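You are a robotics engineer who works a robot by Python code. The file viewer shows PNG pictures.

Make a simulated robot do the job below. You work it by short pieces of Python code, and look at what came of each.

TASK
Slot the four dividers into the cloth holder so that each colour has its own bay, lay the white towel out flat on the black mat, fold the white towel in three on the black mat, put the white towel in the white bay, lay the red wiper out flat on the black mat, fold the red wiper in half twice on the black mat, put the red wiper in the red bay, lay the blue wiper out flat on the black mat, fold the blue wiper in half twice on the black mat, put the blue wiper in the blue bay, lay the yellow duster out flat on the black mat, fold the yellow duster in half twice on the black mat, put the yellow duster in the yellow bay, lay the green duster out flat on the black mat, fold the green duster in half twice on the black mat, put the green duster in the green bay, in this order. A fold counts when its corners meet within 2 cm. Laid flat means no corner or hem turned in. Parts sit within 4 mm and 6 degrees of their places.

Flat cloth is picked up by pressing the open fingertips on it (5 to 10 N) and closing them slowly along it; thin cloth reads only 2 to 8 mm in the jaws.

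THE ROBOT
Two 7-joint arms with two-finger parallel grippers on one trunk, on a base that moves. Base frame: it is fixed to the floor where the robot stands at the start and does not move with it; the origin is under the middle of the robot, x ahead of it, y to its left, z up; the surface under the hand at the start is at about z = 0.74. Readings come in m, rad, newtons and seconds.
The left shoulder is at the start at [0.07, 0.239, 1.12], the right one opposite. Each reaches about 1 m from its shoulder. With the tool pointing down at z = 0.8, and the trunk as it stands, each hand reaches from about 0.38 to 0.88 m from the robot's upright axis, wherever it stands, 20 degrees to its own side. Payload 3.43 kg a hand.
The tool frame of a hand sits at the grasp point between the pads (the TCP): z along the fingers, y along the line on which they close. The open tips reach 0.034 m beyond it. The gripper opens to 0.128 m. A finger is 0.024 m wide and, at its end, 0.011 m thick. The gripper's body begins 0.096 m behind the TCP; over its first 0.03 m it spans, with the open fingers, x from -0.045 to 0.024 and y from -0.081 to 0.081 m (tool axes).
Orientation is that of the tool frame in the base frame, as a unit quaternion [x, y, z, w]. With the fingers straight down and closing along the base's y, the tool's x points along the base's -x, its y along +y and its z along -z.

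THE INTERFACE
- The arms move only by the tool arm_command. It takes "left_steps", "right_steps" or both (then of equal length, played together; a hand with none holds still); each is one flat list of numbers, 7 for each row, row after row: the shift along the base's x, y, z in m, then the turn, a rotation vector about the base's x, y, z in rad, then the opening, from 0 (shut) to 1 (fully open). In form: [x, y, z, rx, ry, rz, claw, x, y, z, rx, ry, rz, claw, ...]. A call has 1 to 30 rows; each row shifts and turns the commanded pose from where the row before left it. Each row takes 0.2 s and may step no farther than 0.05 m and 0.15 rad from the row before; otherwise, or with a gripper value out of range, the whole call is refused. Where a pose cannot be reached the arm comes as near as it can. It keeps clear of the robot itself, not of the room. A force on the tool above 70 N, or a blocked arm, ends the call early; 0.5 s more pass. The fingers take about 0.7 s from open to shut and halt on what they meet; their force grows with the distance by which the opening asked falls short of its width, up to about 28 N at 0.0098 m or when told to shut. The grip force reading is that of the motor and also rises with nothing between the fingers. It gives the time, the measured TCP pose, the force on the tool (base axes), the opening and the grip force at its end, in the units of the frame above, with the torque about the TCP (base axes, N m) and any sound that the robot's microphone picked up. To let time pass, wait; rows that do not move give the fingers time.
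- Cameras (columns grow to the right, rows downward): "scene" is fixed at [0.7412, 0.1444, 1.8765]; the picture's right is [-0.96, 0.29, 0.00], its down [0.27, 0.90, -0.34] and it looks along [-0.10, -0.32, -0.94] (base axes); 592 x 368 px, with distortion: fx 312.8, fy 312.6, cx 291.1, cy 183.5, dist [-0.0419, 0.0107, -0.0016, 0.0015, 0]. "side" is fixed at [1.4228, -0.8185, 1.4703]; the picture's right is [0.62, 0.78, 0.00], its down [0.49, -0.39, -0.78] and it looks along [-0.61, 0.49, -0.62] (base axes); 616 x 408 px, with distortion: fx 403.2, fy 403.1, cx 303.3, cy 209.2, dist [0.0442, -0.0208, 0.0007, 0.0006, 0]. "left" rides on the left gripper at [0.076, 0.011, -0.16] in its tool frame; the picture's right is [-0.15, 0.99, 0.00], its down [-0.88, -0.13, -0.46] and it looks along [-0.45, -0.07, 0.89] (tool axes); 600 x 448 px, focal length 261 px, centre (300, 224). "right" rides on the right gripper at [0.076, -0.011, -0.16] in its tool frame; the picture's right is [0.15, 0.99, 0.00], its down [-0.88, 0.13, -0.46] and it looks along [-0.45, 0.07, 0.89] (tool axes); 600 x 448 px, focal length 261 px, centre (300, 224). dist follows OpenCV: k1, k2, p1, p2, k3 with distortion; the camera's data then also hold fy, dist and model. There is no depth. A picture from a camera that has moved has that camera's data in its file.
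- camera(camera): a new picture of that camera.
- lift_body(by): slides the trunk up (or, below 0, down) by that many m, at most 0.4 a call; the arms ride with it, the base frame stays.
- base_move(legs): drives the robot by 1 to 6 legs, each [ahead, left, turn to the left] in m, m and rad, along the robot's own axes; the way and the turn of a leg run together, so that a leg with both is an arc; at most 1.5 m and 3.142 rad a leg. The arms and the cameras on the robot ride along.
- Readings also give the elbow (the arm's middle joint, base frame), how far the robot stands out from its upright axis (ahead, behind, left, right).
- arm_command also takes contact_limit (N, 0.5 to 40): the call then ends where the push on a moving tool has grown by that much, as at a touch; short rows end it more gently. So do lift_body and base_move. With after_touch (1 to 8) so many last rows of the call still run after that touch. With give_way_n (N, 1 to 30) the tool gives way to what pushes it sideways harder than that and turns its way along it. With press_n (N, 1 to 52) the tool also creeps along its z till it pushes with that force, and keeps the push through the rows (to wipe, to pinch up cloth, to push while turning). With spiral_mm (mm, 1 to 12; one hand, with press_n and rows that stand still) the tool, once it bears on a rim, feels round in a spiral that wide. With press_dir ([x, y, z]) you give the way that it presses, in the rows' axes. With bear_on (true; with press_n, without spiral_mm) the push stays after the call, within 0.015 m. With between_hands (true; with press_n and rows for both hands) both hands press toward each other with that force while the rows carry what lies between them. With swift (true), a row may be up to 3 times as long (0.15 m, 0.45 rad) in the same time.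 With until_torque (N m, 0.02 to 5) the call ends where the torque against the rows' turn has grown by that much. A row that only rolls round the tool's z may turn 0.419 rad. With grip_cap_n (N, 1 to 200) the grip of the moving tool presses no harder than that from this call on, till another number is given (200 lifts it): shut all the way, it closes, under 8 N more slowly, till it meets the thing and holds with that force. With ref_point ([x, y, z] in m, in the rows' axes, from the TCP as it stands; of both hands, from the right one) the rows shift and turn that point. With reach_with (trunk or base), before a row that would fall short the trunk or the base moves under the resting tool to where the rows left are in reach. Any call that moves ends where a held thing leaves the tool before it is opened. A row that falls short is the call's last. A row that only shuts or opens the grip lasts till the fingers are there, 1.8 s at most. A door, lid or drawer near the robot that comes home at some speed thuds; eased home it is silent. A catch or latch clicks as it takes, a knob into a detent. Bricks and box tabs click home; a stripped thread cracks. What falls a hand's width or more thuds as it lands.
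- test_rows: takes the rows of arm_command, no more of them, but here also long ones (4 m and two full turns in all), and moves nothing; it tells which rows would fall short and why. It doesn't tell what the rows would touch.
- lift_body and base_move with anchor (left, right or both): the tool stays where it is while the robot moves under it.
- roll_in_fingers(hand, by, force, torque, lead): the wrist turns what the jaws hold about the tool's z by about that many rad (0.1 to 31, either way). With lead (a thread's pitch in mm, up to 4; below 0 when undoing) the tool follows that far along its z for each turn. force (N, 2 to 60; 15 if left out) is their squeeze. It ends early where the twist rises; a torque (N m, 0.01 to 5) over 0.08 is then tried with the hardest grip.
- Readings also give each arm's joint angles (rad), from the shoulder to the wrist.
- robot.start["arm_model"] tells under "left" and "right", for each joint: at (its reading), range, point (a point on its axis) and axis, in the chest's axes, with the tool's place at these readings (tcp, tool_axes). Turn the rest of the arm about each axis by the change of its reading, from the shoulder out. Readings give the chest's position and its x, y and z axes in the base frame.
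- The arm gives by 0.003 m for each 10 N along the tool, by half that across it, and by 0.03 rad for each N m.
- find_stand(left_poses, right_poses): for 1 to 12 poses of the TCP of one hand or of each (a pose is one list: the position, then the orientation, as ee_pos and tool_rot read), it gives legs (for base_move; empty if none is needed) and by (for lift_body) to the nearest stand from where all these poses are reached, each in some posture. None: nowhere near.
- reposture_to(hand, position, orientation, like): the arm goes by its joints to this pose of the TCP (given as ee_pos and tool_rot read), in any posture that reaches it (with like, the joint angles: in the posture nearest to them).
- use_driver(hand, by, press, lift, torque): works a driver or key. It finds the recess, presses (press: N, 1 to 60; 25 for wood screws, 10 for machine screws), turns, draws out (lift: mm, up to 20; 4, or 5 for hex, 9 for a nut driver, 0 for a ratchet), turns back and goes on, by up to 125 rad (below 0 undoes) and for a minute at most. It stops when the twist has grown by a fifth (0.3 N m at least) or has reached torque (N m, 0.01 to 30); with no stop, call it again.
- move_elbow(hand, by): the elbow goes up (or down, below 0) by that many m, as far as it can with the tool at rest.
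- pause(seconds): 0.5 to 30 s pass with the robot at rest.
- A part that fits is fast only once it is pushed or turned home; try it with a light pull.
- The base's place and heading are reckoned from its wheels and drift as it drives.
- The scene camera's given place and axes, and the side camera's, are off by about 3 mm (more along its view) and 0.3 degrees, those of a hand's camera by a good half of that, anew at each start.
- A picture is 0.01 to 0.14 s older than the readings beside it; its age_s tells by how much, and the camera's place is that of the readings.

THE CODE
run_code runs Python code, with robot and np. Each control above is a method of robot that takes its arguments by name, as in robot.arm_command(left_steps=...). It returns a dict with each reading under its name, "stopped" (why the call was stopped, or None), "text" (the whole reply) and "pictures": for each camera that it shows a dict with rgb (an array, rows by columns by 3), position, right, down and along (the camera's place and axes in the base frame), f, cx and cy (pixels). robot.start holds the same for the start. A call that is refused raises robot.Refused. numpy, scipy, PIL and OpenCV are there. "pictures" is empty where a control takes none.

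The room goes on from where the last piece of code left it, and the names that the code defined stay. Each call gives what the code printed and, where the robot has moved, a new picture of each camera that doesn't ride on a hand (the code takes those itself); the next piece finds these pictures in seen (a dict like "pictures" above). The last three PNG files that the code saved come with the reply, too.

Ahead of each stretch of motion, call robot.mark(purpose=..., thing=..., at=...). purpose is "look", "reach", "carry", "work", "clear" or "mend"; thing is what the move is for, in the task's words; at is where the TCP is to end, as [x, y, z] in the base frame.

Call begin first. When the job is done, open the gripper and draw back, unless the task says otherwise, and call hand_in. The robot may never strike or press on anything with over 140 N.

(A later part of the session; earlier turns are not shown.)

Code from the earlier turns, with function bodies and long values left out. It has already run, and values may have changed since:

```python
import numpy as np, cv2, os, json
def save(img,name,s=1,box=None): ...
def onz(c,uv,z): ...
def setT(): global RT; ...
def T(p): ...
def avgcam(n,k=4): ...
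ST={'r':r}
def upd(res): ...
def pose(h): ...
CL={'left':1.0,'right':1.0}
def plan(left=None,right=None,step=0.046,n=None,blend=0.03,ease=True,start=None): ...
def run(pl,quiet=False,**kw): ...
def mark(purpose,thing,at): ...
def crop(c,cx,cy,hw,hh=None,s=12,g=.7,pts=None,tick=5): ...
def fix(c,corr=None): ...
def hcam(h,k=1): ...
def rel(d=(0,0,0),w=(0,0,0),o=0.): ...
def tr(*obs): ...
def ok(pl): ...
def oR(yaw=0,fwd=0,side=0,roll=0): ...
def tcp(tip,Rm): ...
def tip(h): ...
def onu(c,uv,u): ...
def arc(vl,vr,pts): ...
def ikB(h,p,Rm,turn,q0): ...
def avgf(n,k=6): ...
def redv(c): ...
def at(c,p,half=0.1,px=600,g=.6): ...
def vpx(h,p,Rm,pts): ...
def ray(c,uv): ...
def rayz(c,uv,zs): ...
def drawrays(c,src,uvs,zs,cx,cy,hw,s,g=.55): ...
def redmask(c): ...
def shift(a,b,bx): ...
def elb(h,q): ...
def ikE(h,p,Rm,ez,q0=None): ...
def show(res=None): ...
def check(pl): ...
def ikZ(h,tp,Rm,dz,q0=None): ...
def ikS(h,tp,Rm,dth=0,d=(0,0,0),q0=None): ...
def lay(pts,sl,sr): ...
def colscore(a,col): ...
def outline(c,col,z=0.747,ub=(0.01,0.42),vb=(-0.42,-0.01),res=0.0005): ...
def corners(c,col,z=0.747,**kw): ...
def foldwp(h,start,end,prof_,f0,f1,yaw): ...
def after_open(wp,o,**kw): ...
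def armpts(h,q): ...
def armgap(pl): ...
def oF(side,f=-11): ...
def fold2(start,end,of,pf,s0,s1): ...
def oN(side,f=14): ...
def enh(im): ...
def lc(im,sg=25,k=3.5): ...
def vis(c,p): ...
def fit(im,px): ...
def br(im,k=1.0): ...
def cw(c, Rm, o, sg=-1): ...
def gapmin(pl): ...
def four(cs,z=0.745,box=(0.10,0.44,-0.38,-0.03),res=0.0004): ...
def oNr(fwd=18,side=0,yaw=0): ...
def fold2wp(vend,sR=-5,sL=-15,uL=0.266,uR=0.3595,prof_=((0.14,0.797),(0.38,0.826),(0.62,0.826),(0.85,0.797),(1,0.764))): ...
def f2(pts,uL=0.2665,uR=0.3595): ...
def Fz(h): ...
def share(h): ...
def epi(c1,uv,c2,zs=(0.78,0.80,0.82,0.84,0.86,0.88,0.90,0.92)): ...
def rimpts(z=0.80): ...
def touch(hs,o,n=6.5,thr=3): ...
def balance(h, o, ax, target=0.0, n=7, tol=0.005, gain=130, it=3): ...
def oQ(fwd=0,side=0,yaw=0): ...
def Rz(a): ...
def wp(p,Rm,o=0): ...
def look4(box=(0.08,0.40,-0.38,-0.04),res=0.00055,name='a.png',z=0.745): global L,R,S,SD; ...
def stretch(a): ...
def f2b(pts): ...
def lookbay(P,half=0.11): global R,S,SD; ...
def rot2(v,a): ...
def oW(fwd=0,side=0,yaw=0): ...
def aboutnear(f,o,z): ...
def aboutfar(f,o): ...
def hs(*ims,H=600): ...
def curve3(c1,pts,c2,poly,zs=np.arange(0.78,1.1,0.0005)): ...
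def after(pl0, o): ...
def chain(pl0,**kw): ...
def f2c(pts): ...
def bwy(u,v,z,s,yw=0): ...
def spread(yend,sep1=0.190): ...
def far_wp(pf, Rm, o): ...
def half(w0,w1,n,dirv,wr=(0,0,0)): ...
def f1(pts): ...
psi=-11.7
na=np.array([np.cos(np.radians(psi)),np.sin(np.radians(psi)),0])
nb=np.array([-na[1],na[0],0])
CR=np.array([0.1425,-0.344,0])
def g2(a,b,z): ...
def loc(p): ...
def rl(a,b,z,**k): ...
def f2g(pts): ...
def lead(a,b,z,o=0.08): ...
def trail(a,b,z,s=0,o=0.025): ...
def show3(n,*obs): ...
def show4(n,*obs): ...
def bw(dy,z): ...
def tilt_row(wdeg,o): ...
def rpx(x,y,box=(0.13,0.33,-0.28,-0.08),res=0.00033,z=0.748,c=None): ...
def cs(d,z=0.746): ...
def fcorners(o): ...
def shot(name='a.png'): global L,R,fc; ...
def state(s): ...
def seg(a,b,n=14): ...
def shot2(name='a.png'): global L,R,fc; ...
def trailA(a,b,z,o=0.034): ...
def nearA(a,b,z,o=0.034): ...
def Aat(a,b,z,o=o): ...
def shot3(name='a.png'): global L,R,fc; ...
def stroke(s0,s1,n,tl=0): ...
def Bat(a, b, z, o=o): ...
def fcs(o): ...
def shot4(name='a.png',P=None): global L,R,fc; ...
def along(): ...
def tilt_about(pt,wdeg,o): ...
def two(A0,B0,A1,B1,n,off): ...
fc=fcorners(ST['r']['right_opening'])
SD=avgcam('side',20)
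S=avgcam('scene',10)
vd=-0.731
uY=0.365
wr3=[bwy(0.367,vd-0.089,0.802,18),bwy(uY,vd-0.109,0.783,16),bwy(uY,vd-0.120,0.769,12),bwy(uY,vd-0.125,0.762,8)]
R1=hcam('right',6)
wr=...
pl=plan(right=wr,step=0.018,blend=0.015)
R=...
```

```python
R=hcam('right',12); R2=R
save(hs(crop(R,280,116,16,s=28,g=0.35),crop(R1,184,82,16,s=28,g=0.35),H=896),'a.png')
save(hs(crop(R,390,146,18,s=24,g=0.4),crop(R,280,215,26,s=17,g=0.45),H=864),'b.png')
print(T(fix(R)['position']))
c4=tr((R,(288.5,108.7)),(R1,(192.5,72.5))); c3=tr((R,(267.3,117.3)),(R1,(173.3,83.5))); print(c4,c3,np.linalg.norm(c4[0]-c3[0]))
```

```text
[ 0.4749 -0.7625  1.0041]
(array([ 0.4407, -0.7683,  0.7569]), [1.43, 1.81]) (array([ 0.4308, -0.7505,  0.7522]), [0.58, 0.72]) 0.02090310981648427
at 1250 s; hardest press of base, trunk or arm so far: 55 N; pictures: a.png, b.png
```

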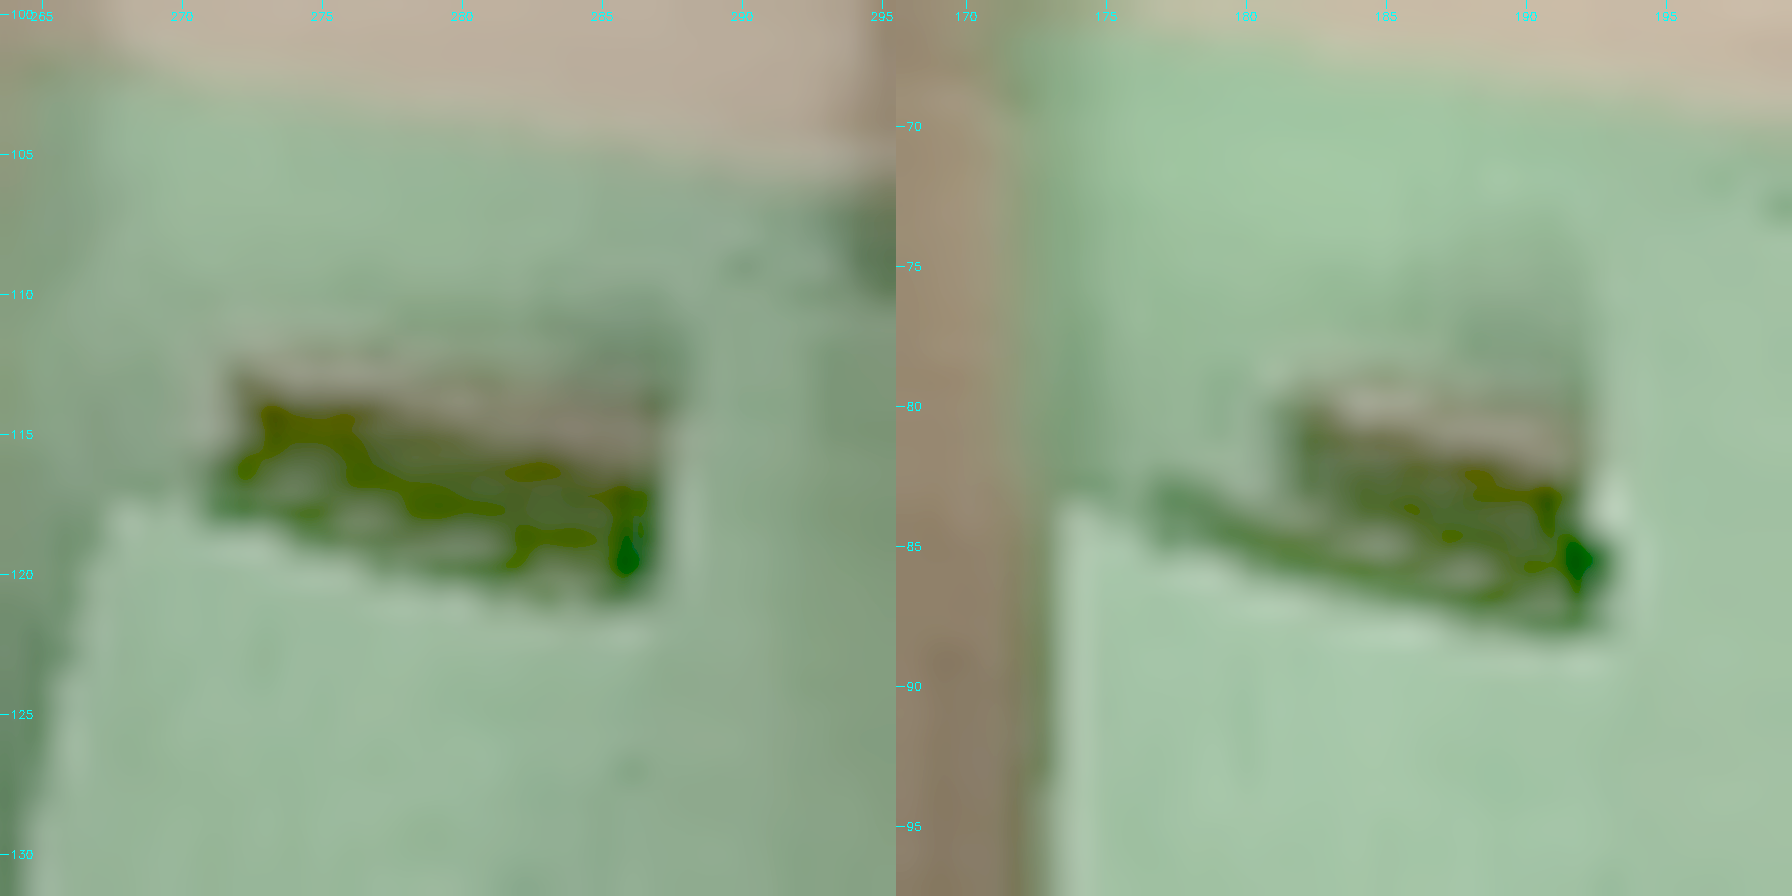

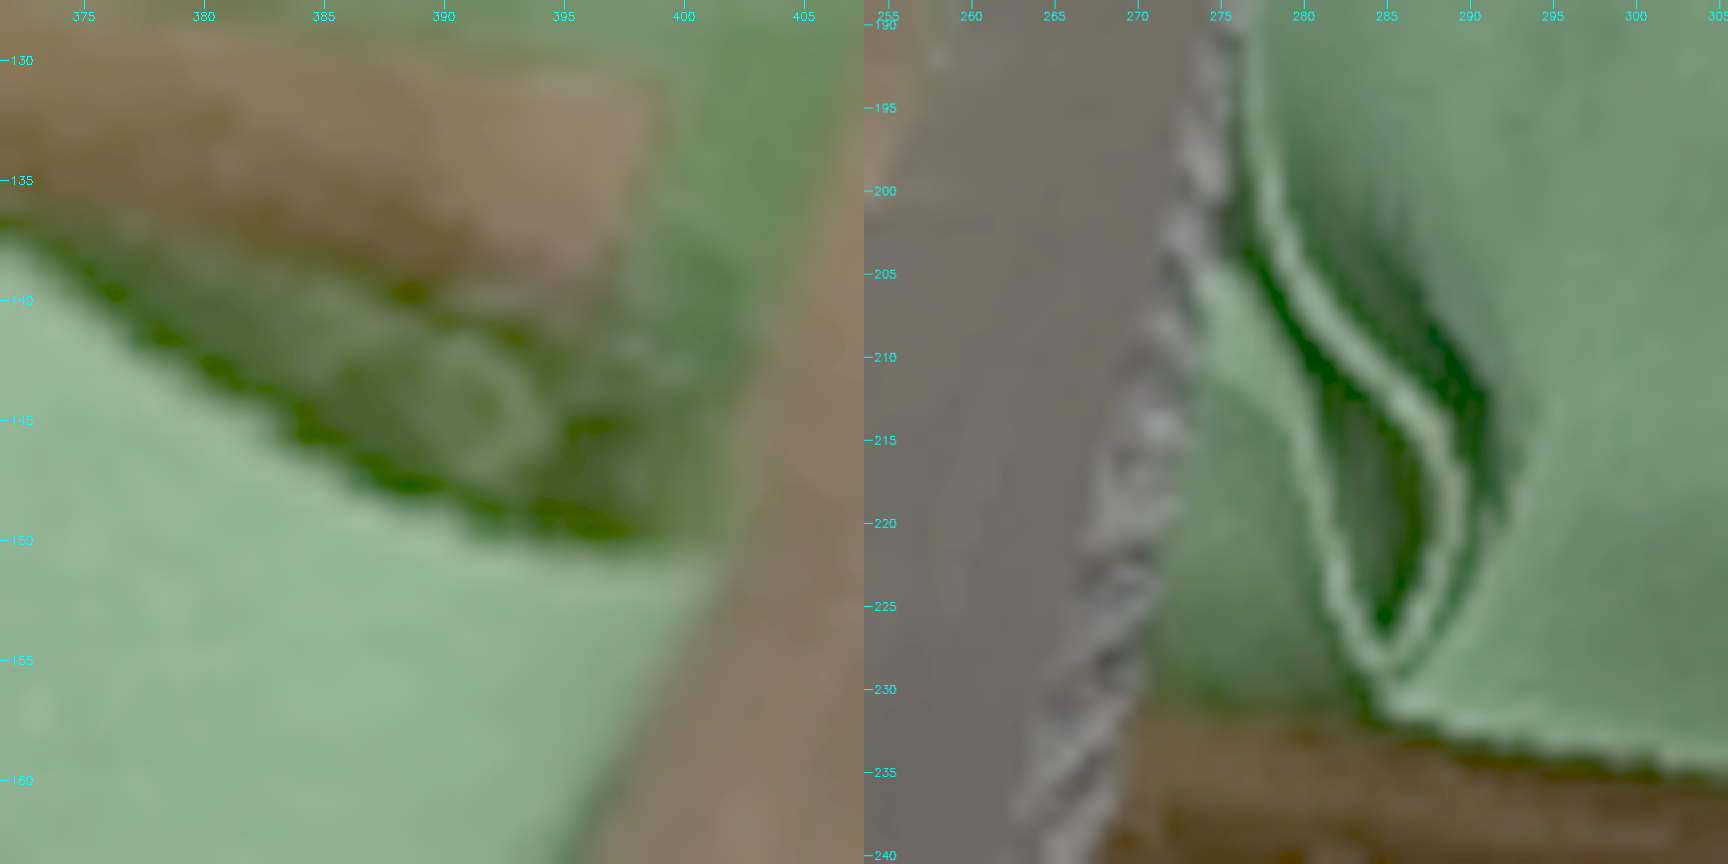

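```python
psi_mat,na_mat,nb_mat,CR_mat=psi,na,nb,CR
psi=0; na=np.array([1.,0,0]); nb=np.array([0,1.,0]); CR=np.zeros(3)
for nm,uv,z in (('e4',(285.3,125),0.758),('e4',(282.5,140),0.758),('e4',(279.5,160),0.758),('e4',(277,190),0.76),('e4 tuck',(289,217),0.768),('e3',(264.5,130),0.753),('e3',(262,150),0.753),('C1/2',(272,116),0.751),('div top',(242.5,100),0.80),('div foot',(249,110),0.749),('div foot',(245,170),0.749)):
    print(nm,T(onz(fix(R),np.array(uv,float),z)).round(4))
yw=-60; th=np.radians(yw); e=-np.sin(th)*na+np.cos(th)*nb; t_=np.cos(th)*na+np.sin(th)*nb
o=0.064; Rq=oR(yw,-10,-3.6); print(Rq.round(3))
wr=[wp((0.385,-0.783,0.812),oR(-35,-8,-3),0.055),Bat(0.412,-0.7655,0.795,o),Bat(0.412,-0.7655,0.766,o)]
pl=plan(right=wr,step=0.03,blend=0.008); good=ok(pl); print(good,len(pl['right']))
# finger profile from the hand camera: silhouette of the left finger's outer side, on its camera-side face
p_,R_=R['tool']; o_=R['open']
for uv in ((263,184),(256,201),(246,202),(235,222),(222,250),(208,276)):
    v_=ray(fix(R),np.array([uv],float))[0]; c_=np.array(fix(R)['position'])
    vt=R_.T@(RT.T@v_); ct=R_.T@(T(c_)-p_); s_=(0.012-ct[0])/vt[0]; q_=ct+s_*vt
    print(uv,'height',round(0.034-q_[2],4),'thick',round(-q_[1]-o_/2,4))
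```

```text
e4 [ 0.4282 -0.7674  0.758 ]
e4 [ 0.4147 -0.7665  0.758 ]
e4 [ 0.3956 -0.7658  0.758 ]
e4 [ 0.3651 -0.7668  0.76  ]
e4 tuck [ 0.3398 -0.7823  0.768 ]
e3 [ 0.4201 -0.7491  0.753 ]
e3 [ 0.4014 -0.7483  0.753 ]
C1/2 [ 0.4328 -0.7547  0.751 ]
div top [ 0.4485 -0.7347  0.8   ]
div foot [ 0.4345 -0.7338  0.749 ]
div foot [ 0.3777 -0.7327  0.749 ]
[[ 0.492 -0.859 -0.141]
 [-0.853 -0.508  0.119]
 [-0.174  0.062 -0.983]]
hands apart (0.736, 1) max u {'left': 0.209, 'right': 0.521} body z {'left': 0.998, 'right': 0.887} finger z {'left': 0.877, 'right': 0.765}
 | right elbow z>=1.10 margin (0.44, 6) q [ 1.57  0.75 -1.9   0.7  -1.21  1.51  0.94]
rows 15 | every row is in reach
True 15
(263, 184) height 0.0131 thick 0.0097
(256, 201) height 0.0456 thick 0.01
(246, 202) height 0.0492 thick 0.0155
(235, 222) height 0.076 thick 0.0162
(222, 250) height 0.1019 thick 0.016
(208, 276) height 0.1192 thick 0.0165
at 1250 s; hardest press of base, trunk or arm so far: 55 N; pictures: scene, side
```

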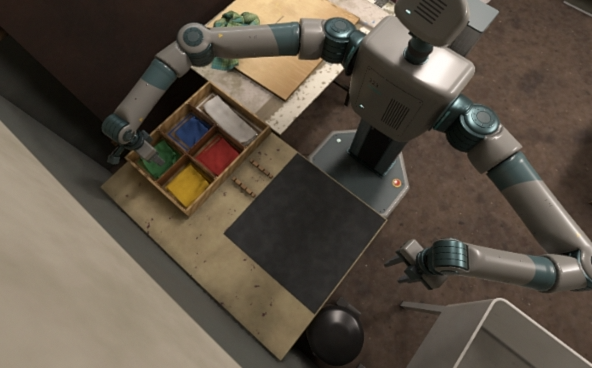

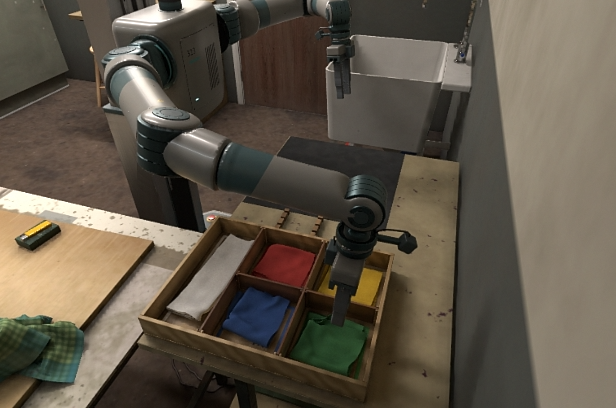

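```python
Rq=oR(yw,-8,-3.4)
wr=[wp((0.384,-0.783,0.812),oR(-38,-7,-3),0.056),Bat(0.412,-0.7650,0.800,o),Bat(0.412,-0.7650,0.766,o)]
pl=plan(right=wr,step=0.034,blend=0.008); good=ok(pl); print(good,len(pl['right']))
def shot5(name='a.png'):
    global R,fc,SD
    R=hcam('right',5); SD=avgcam('side',6); fc=fcs(ST['r']['right_opening']); print('open',ST['r']['right_opening'])
    for k in ('Afi','Afo','Bfi','Bfo','Bno'): print(k,loc(fc[k]))
    save(hs(at(R,(0.39,-0.775,0.756),0.065,900,g=0.55),at(SD,(0.385,-0.79,0.77),0.09,900),H=900),name)
if good:
    mark('work','green duster',wr[-1][0]); r=run(pl,quiet=True); print(r['stopped'],share('right')['F']); shot5()
```

```text
hands apart (0.736, 1) max u {'left': 0.209, 'right': 0.516} body z {'left': 0.998, 'right': 0.889} finger z {'left': 0.877, 'right': 0.765}
 | right elbow z>=1.10 margin (0.47, 6) q [ 1.58  0.78 -1.91  0.78 -1.24  1.47  1.  ]
rows 13 | every row is in reach
True 13
None [-0.6 -0.2  0.5]
open 0.0642
Afi [ 0.3554 -0.7991  0.7677]
Afo [ 0.346  -0.8047  0.7684]
Bfi [ 0.4105 -0.7663  0.7638]
Bfo [ 0.4199 -0.7607  0.7631]
Bno [ 0.4079 -0.7402  0.7664]
at 1253 s; hardest press of base, trunk or arm so far: 55 N; pictures: scene, side, a.png
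```

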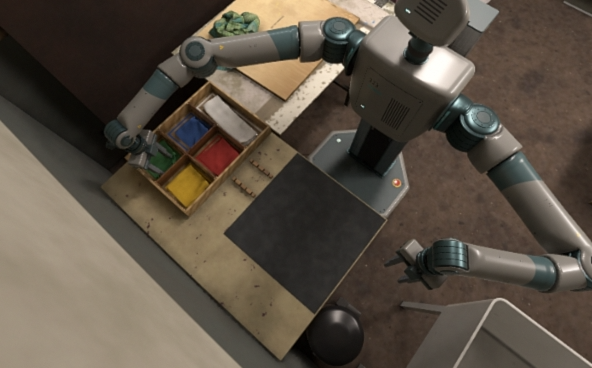

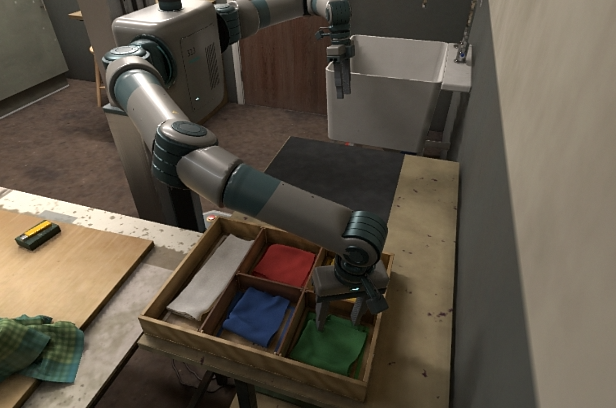

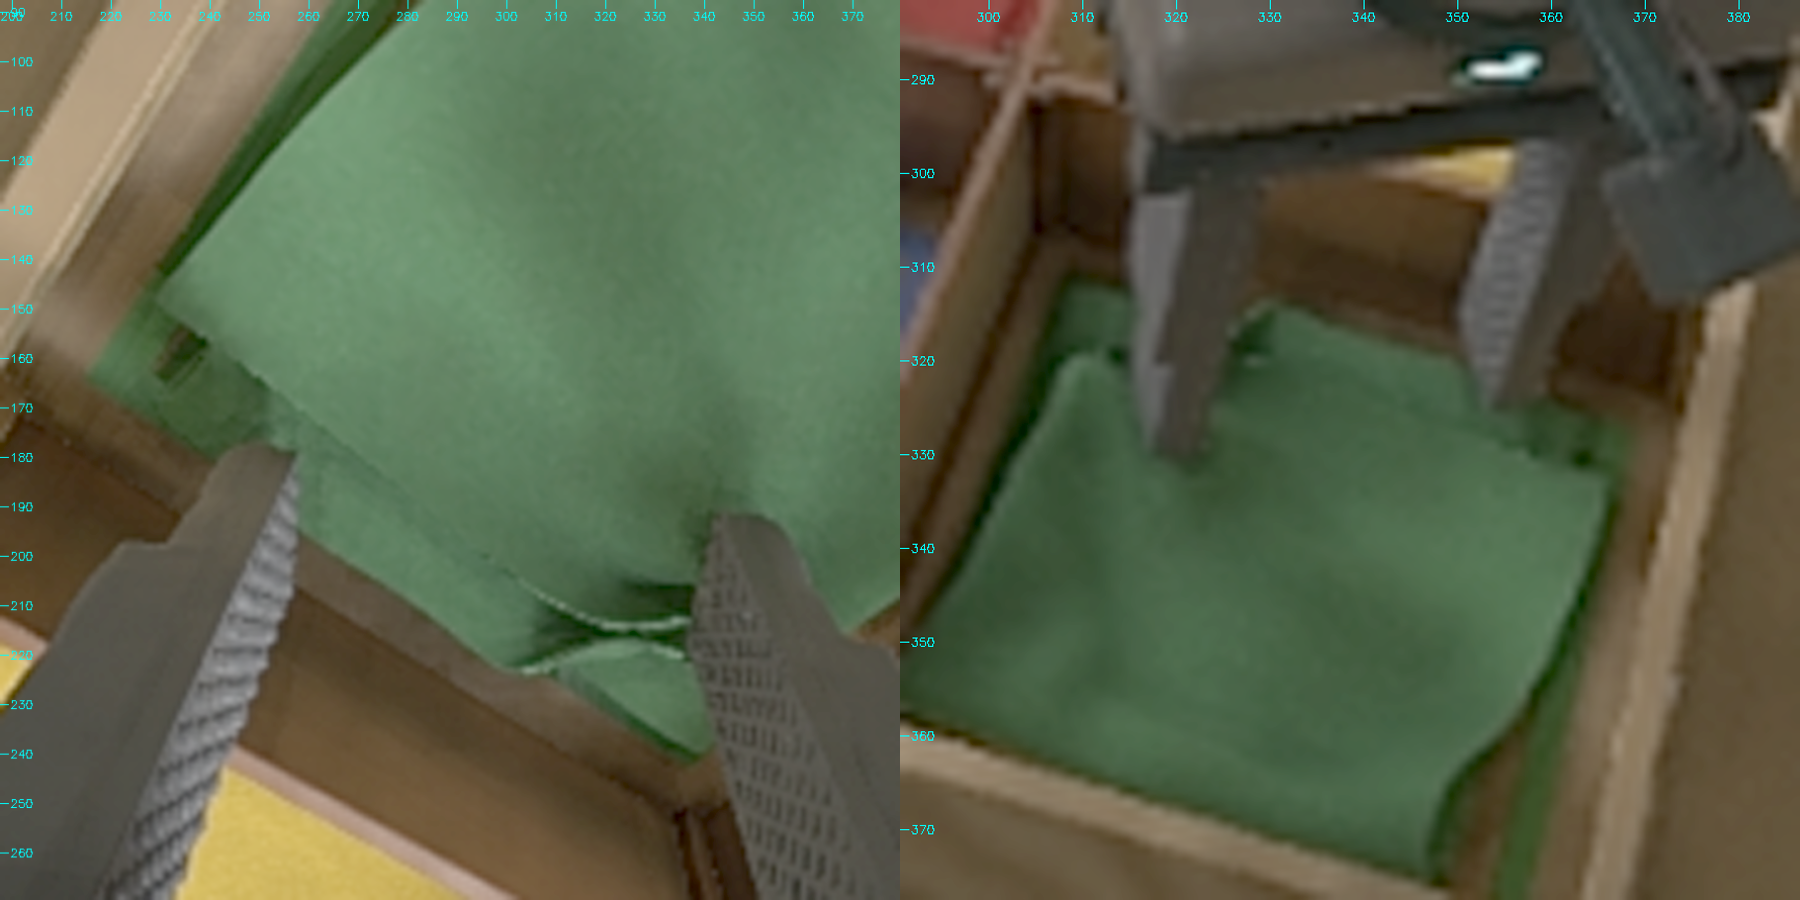

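```python
for nm,uv,z in (('B corner',(257.7,179),0.7638),('e4',(250,163.5),0.758),('e4',(270,177.5),0.758),('e3',(262,197.5),0.753),('C4',(229,146.5),0.757),('div foot',(263,208.5),0.749)):
    print(nm,T(onz(fix(R),np.array(uv,float),z)).round(4))
```

```text
B corner [ 0.412  -0.763   0.7638]
e4 [ 0.4226 -0.7675  0.758 ]
e4 [ 0.4039 -0.7674  0.758 ]
e3 [ 0.3972 -0.7458  0.753 ]
C4 [ 0.4417 -0.7687  0.757 ]
div foot [ 0.3889 -0.7349  0.749 ]
at 1253 s; hardest press of base, trunk or arm so far: 55 N; pictures: none, as the robot has not moved
```

```python
fc=fcs(ST['r']['right_opening'])
r1=np.array(tilt_about(fc['Bfi'],t_*1.9,o)); r1[:3]+=np.array(rel((0,-0.0012,-0.004)))[:3]
run({'right':[list(r1),rel((0,0,-0.003),o=o)]},quiet=True)
touch(['right'],o,n=6,thr=3.5); print(along())
for i in range(2):
    x_=along()
    if abs(x_-0.004)<0.020: break
    fc=fcs(ST['r']['right_opening'])
    run({'right':[tilt_about(fc['Bfi'] if x_>0 else fc['Afi'],t_*0.9*np.sign(x_),o)]+[rel(o=o)]*2},quiet=True,press_n=6,press_dir=[0,0,-1]); print(share('right'),along())
shot5()
```

```text
right {'F': array([-0.8,  0.1,  5.2]), 'du': np.float64(-0.0431), 'dv': np.float64(-0.0091)} [ 0.3779 -0.7734  0.7606]
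-0.0418756949031093
{'F': array([0.2, 1.6, 4.5]), 'du': np.float64(-0.0456), 'dv': np.float64(-0.0153)} -0.047140758412570406
{'F': array([-0.2,  1.1,  5.1]), 'du': np.float64(-0.0377), 'dv': np.float64(-0.0265)} -0.04589915772267334
open 0.0642
Afi [ 0.3568 -0.7994  0.759 ]
Afo [ 0.3473 -0.805   0.7597]
Bfi [ 0.4118 -0.7666  0.7552]
Bfo [ 0.4213 -0.761   0.7545]
Bno [ 0.4093 -0.7405  0.758 ]
at 1257 s; hardest press of base, trunk or arm so far: 55 N; pictures: scene, side, a.png
```

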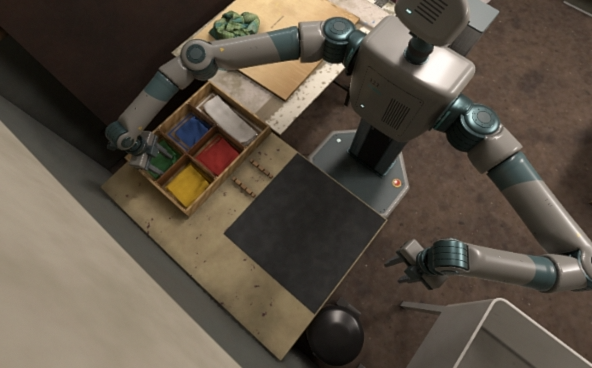

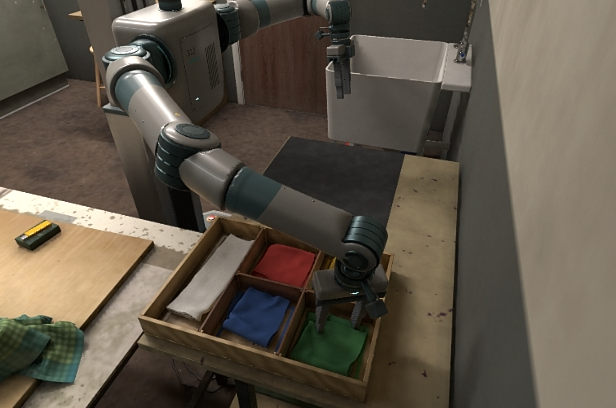

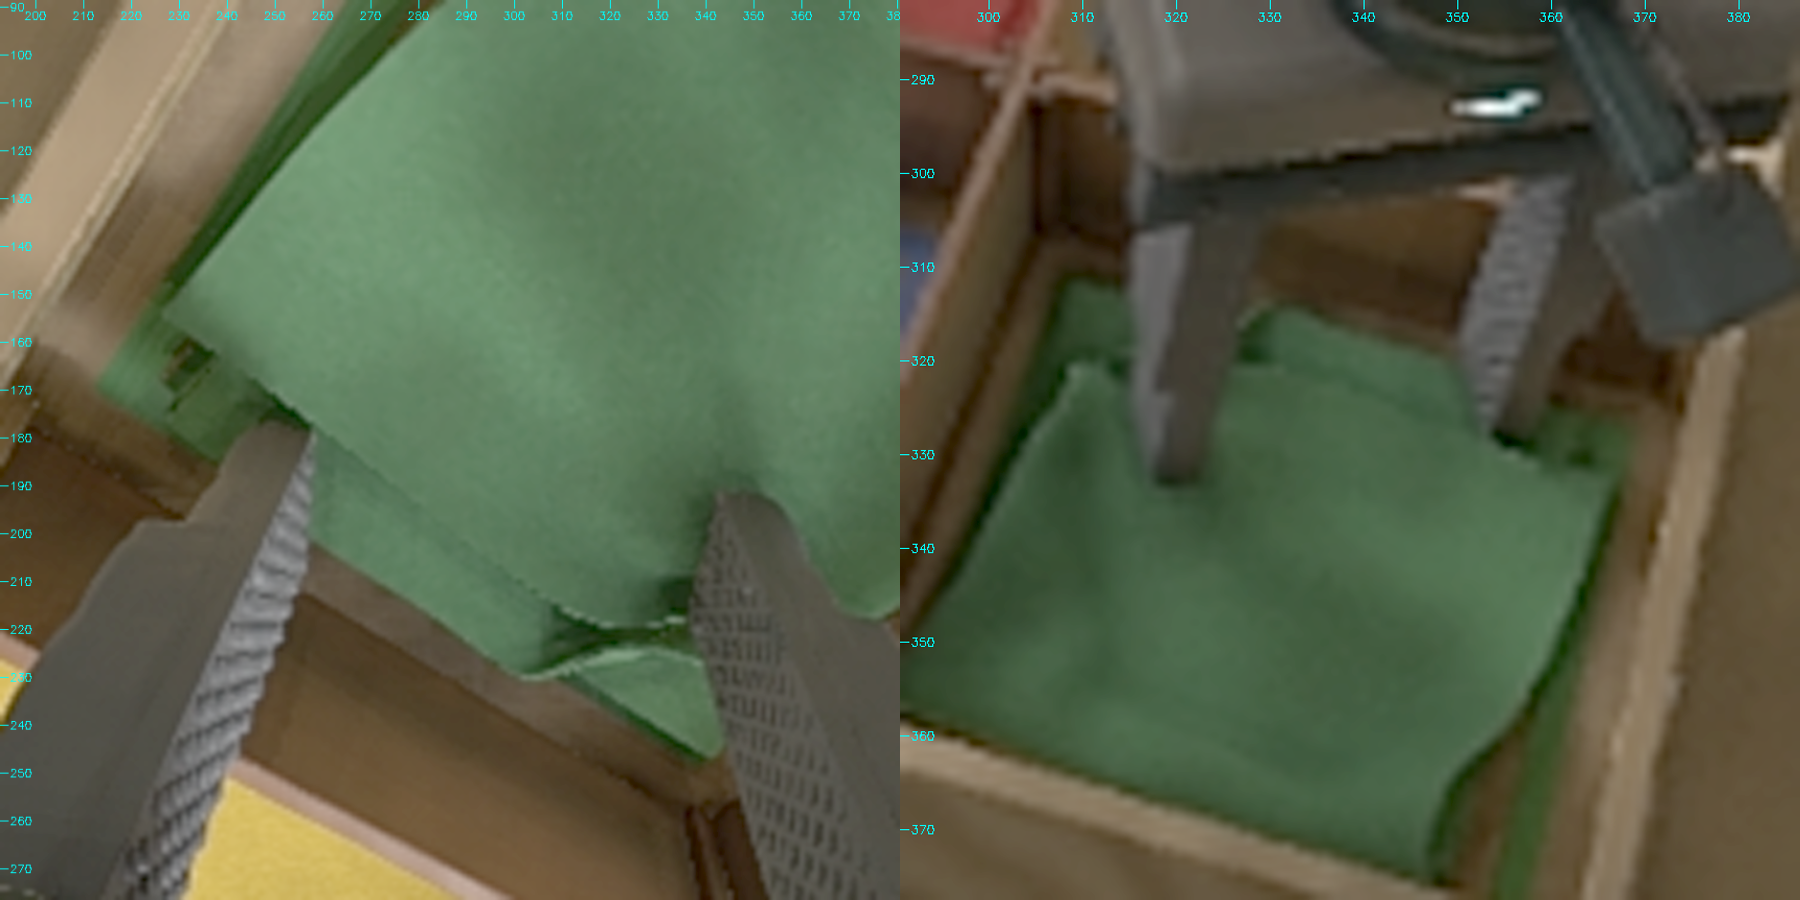

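```python
for i in range(3):
    fc=fcs(ST['r']['right_opening'])
    run({'right':[tilt_about(fc['Ano'],-t_*1.2,o)]+[rel(o=o)]*2},quiet=True,press_n=6,press_dir=[0,0,-1]); print(share('right'),along())
    if along()>-0.022: break
shot5()
```

```text
{'F': array([0.2, 1.3, 5.5]), 'du': np.float64(-0.0449), 'dv': np.float64(-0.0092)} -0.0434845406299213
{'F': array([0.9, 0.4, 7.5]), 'du': np.float64(-0.0104), 'dv': np.float64(-0.0029)} -0.010456664199358161
open 0.0642
Afi [ 0.3561 -0.7993  0.758 ]
Afo [ 0.3467 -0.8049  0.7591]
Bfi [ 0.4111 -0.7667  0.7518]
Bfo [ 0.4205 -0.7611  0.7507]
Bno [ 0.4087 -0.7405  0.7542]
at 1259 s; hardest press of base, trunk or arm so far: 55 N; pictures: scene, side, a.png
```

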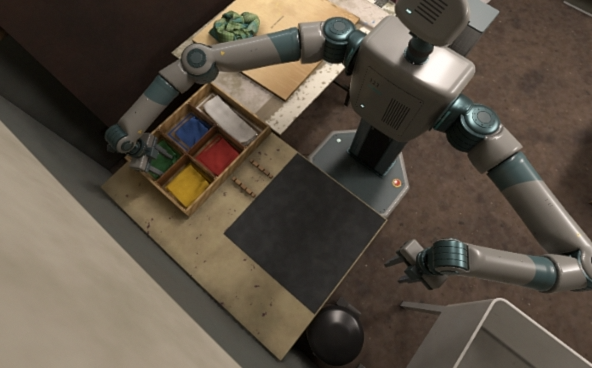

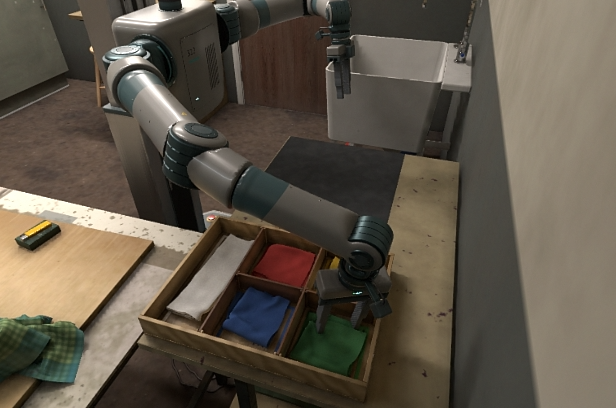

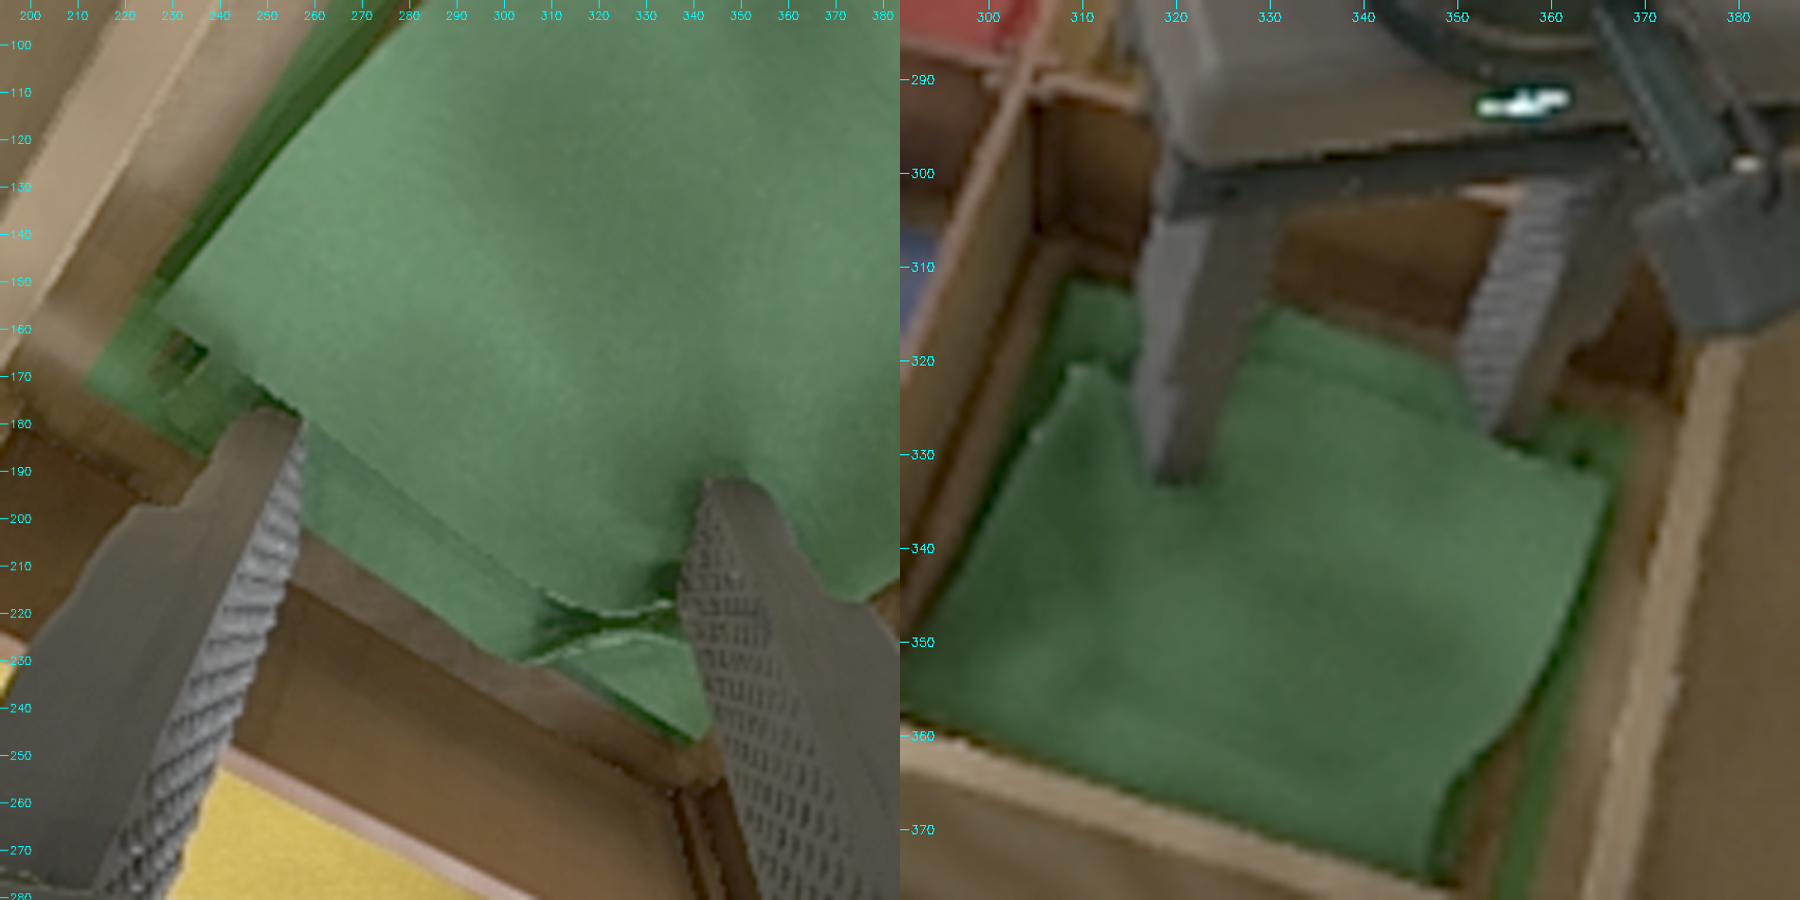

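```python
def cb(d,z=0.755):
    out={k:T(onz(fix(R),np.array(uv,float),z)) for k,uv in d.items()}
    print({k:v.round(4) for k,v in out.items()})
cb(dict(C4=(225.5,156),C3=(226.5,175)))
mark('work','green duster',tcp(tip('right')+[-0.005,0.003,0],pose('right')[1]))
run({'right':two((0.3561,-0.7993),(0.4111,-0.7667),(0.349,-0.794),(0.4111,-0.7667),2,-0.012)},quiet=True,press_n=6,press_dir=[0,0,-1]); print(share('right'),along())
shot5()
```

```text
{'C4': array([ 0.4407, -0.7664,  0.755 ]), 'C3': array([ 0.4328, -0.754 ,  0.755 ])}
{'F': array([-0.6, -0.8,  6.2]), 'du': np.float64(0.0284), 'dv': np.float64(0.0051)} 0.027145121467478057
open 0.0682
Afi [ 0.3493 -0.7952  0.7572]
Afo [ 0.3393 -0.7996  0.7583]
Bfi [ 0.4114 -0.7677  0.7509]
Bfo [ 0.4214 -0.7633  0.7499]
Bno [ 0.4121 -0.7415  0.7534]
at 1260 s; hardest press of base, trunk or arm so far: 55 N; pictures: scene, side, a.png
```

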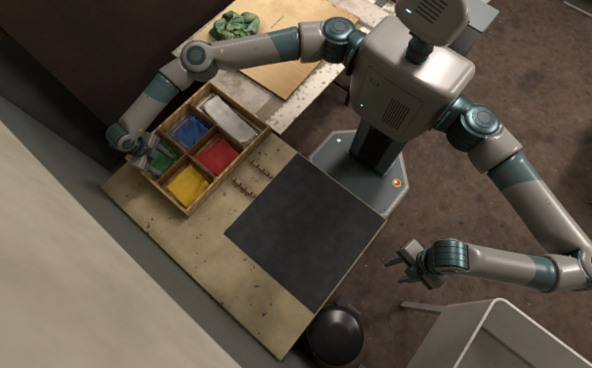

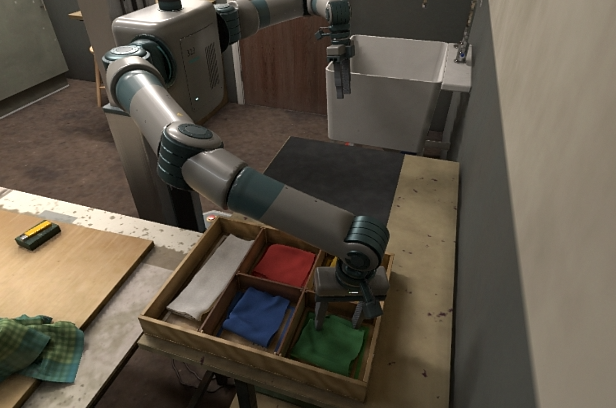

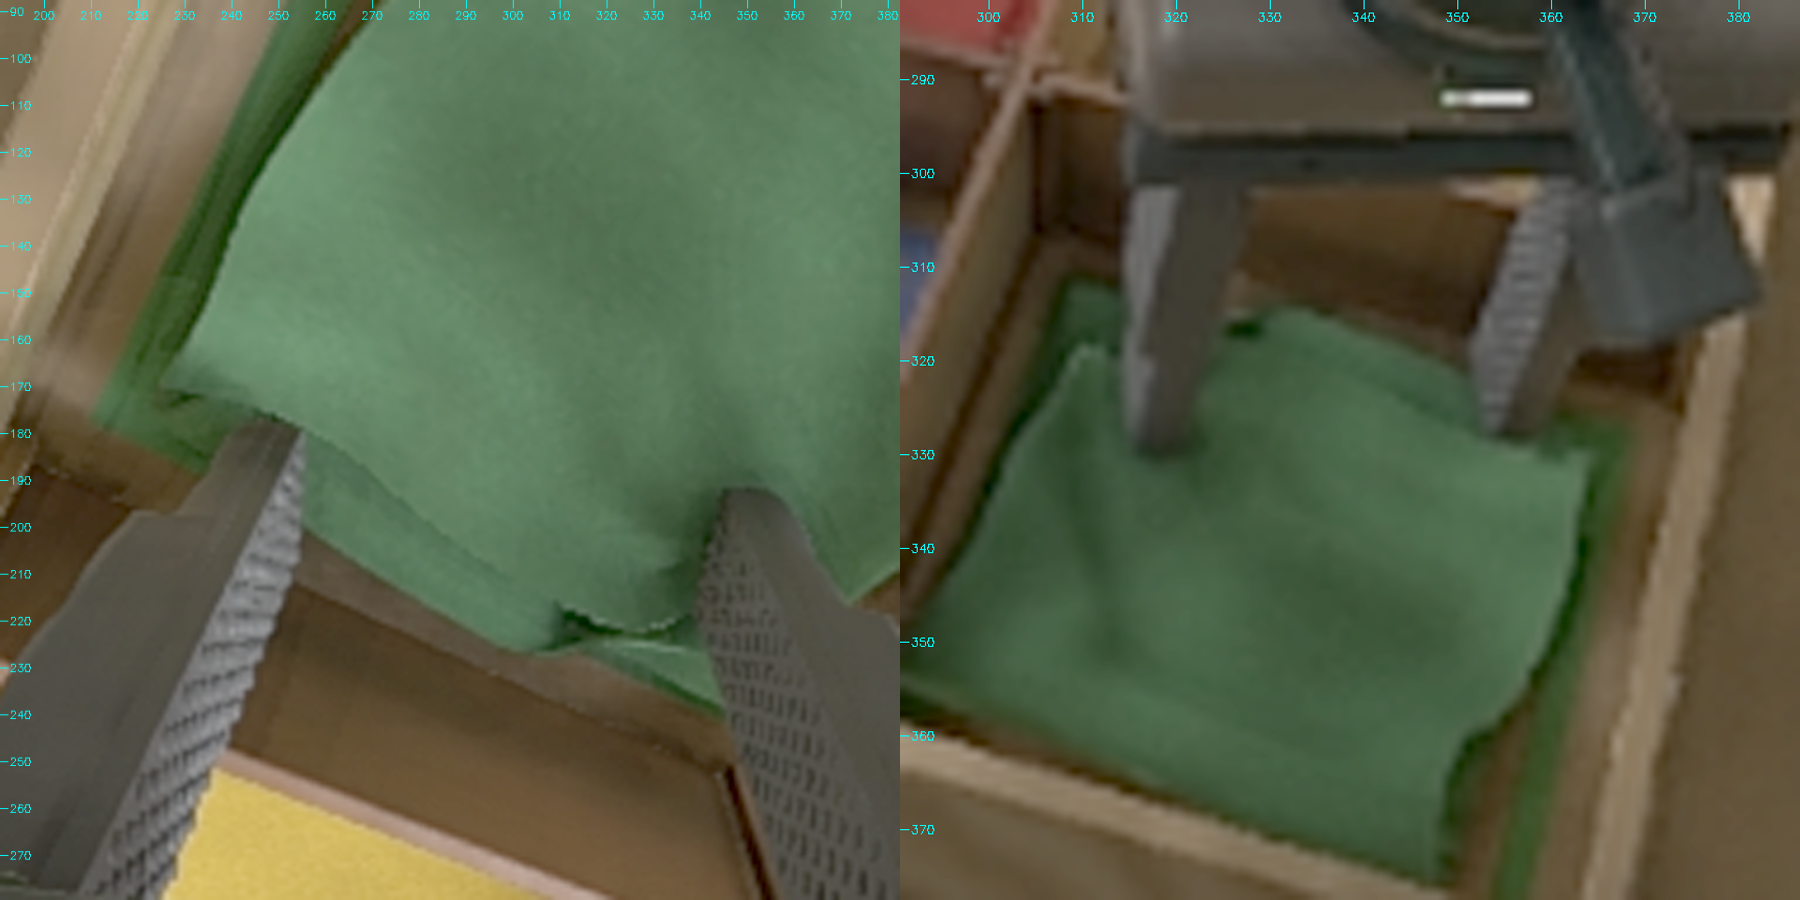

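```python
cb(dict(C4=(225,170)),0.758)
fc=fcs(ST['r']['right_opening']); o1=CL['right']*0.128; t2=pose('right')[1][:,0]*[1,1,0]
rows=[tilt_about(fc['Bfo'],t2*1.1,o1)]*2+[rel(o=o1)]+two((0.3493,-0.7952),(0.4114,-0.7677),(0.3465,-0.7915),(0.4114,-0.7677),1,-0.012)
run({'right':rows},quiet=True,press_n=6,press_dir=[0,0,-1]); print(share('right'),along())
shot5()
```

```text
{'C4': array([ 0.4351, -0.763 ,  0.758 ])}
{'F': array([0.2, 1.1, 4.1]), 'du': np.float64(0.0258), 'dv': np.float64(-0.0023)} 0.021193455417638514
open 0.0686
Afi [ 0.348  -0.7893  0.7553]
Afo [ 0.3377 -0.7931  0.7559]
Bfi [ 0.4124 -0.7658  0.7518]
Bfo [ 0.4227 -0.762   0.7513]
Bno [ 0.4147 -0.7397  0.7547]
at 1262 s; hardest press of base, trunk or arm so far: 55 N; pictures: scene, side, a.png
```

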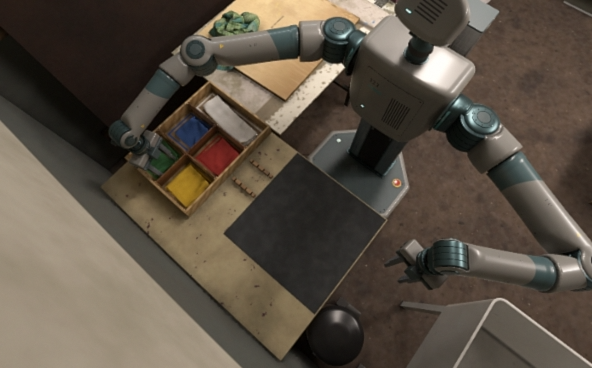

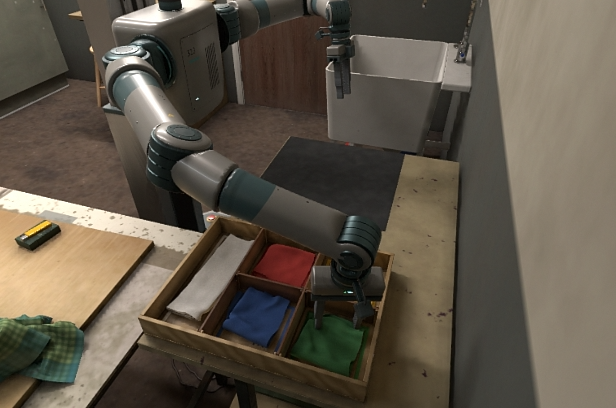

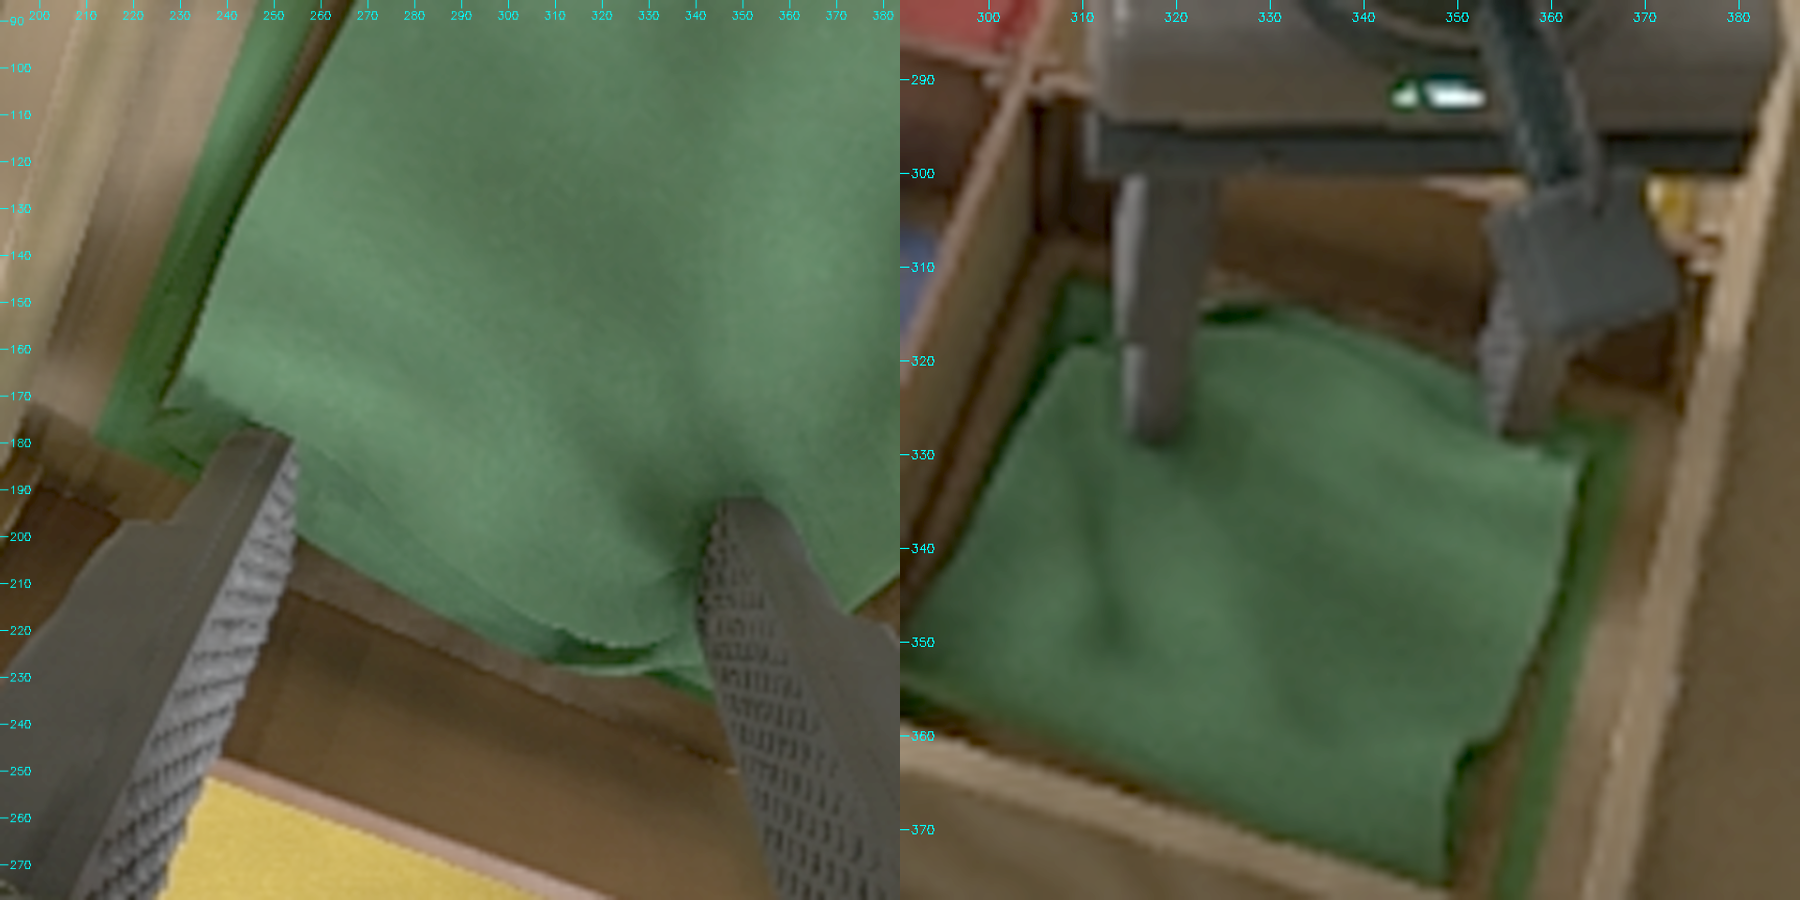

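```python
o1=CL['right']*0.128; t0=tip('right'); Rq=pose('right')[1]
wr=[wp(t0+[0,0,0.015],Rq,o1),wp(t0+[0,-0.003,0.055],Rq,o1),wp((0.378,-0.775,0.835),oR(-30,-6,-3),o1),wp((0.375,-0.765,0.84),oR(0,-4,-2),o1)]
pl=plan(right=wr,step=0.034,blend=0.012); good=ok(pl); print(good,len(pl['right']))
if good:
    mark('clear','green duster',wr[-1][0]); run(pl,quiet=True); upd(robot.pause(seconds=0.6))
    lookbay((0.376,-0.80,0.76),0.11); R=hcam('right',10)
    save(hs(at(R,(0.428,-0.76,0.755),0.025,900,g=0.45),at(S,(0.376,-0.81,0.77),0.11,900),H=800),'b.png')
```

```text
hands apart (0.719, 16) max u {'left': 0.209, 'right': 0.509} body z {'left': 0.998, 'right': 0.875} finger z {'left': 0.877, 'right': 0.751}
 | right elbow z>=1.10 margin (0.46, 6) q [ 1.72  0.85 -1.91  1.05 -1.4   1.51  0.16]
rows 16 | every row is in reach
True 16
0.0686 [ 0.3741 -0.7659  0.8361] [0.5 0.2 0.3] None
at 1266 s; hardest press of base, trunk or arm so far: 55 N; pictures: scene, side, a.png, b.png
```

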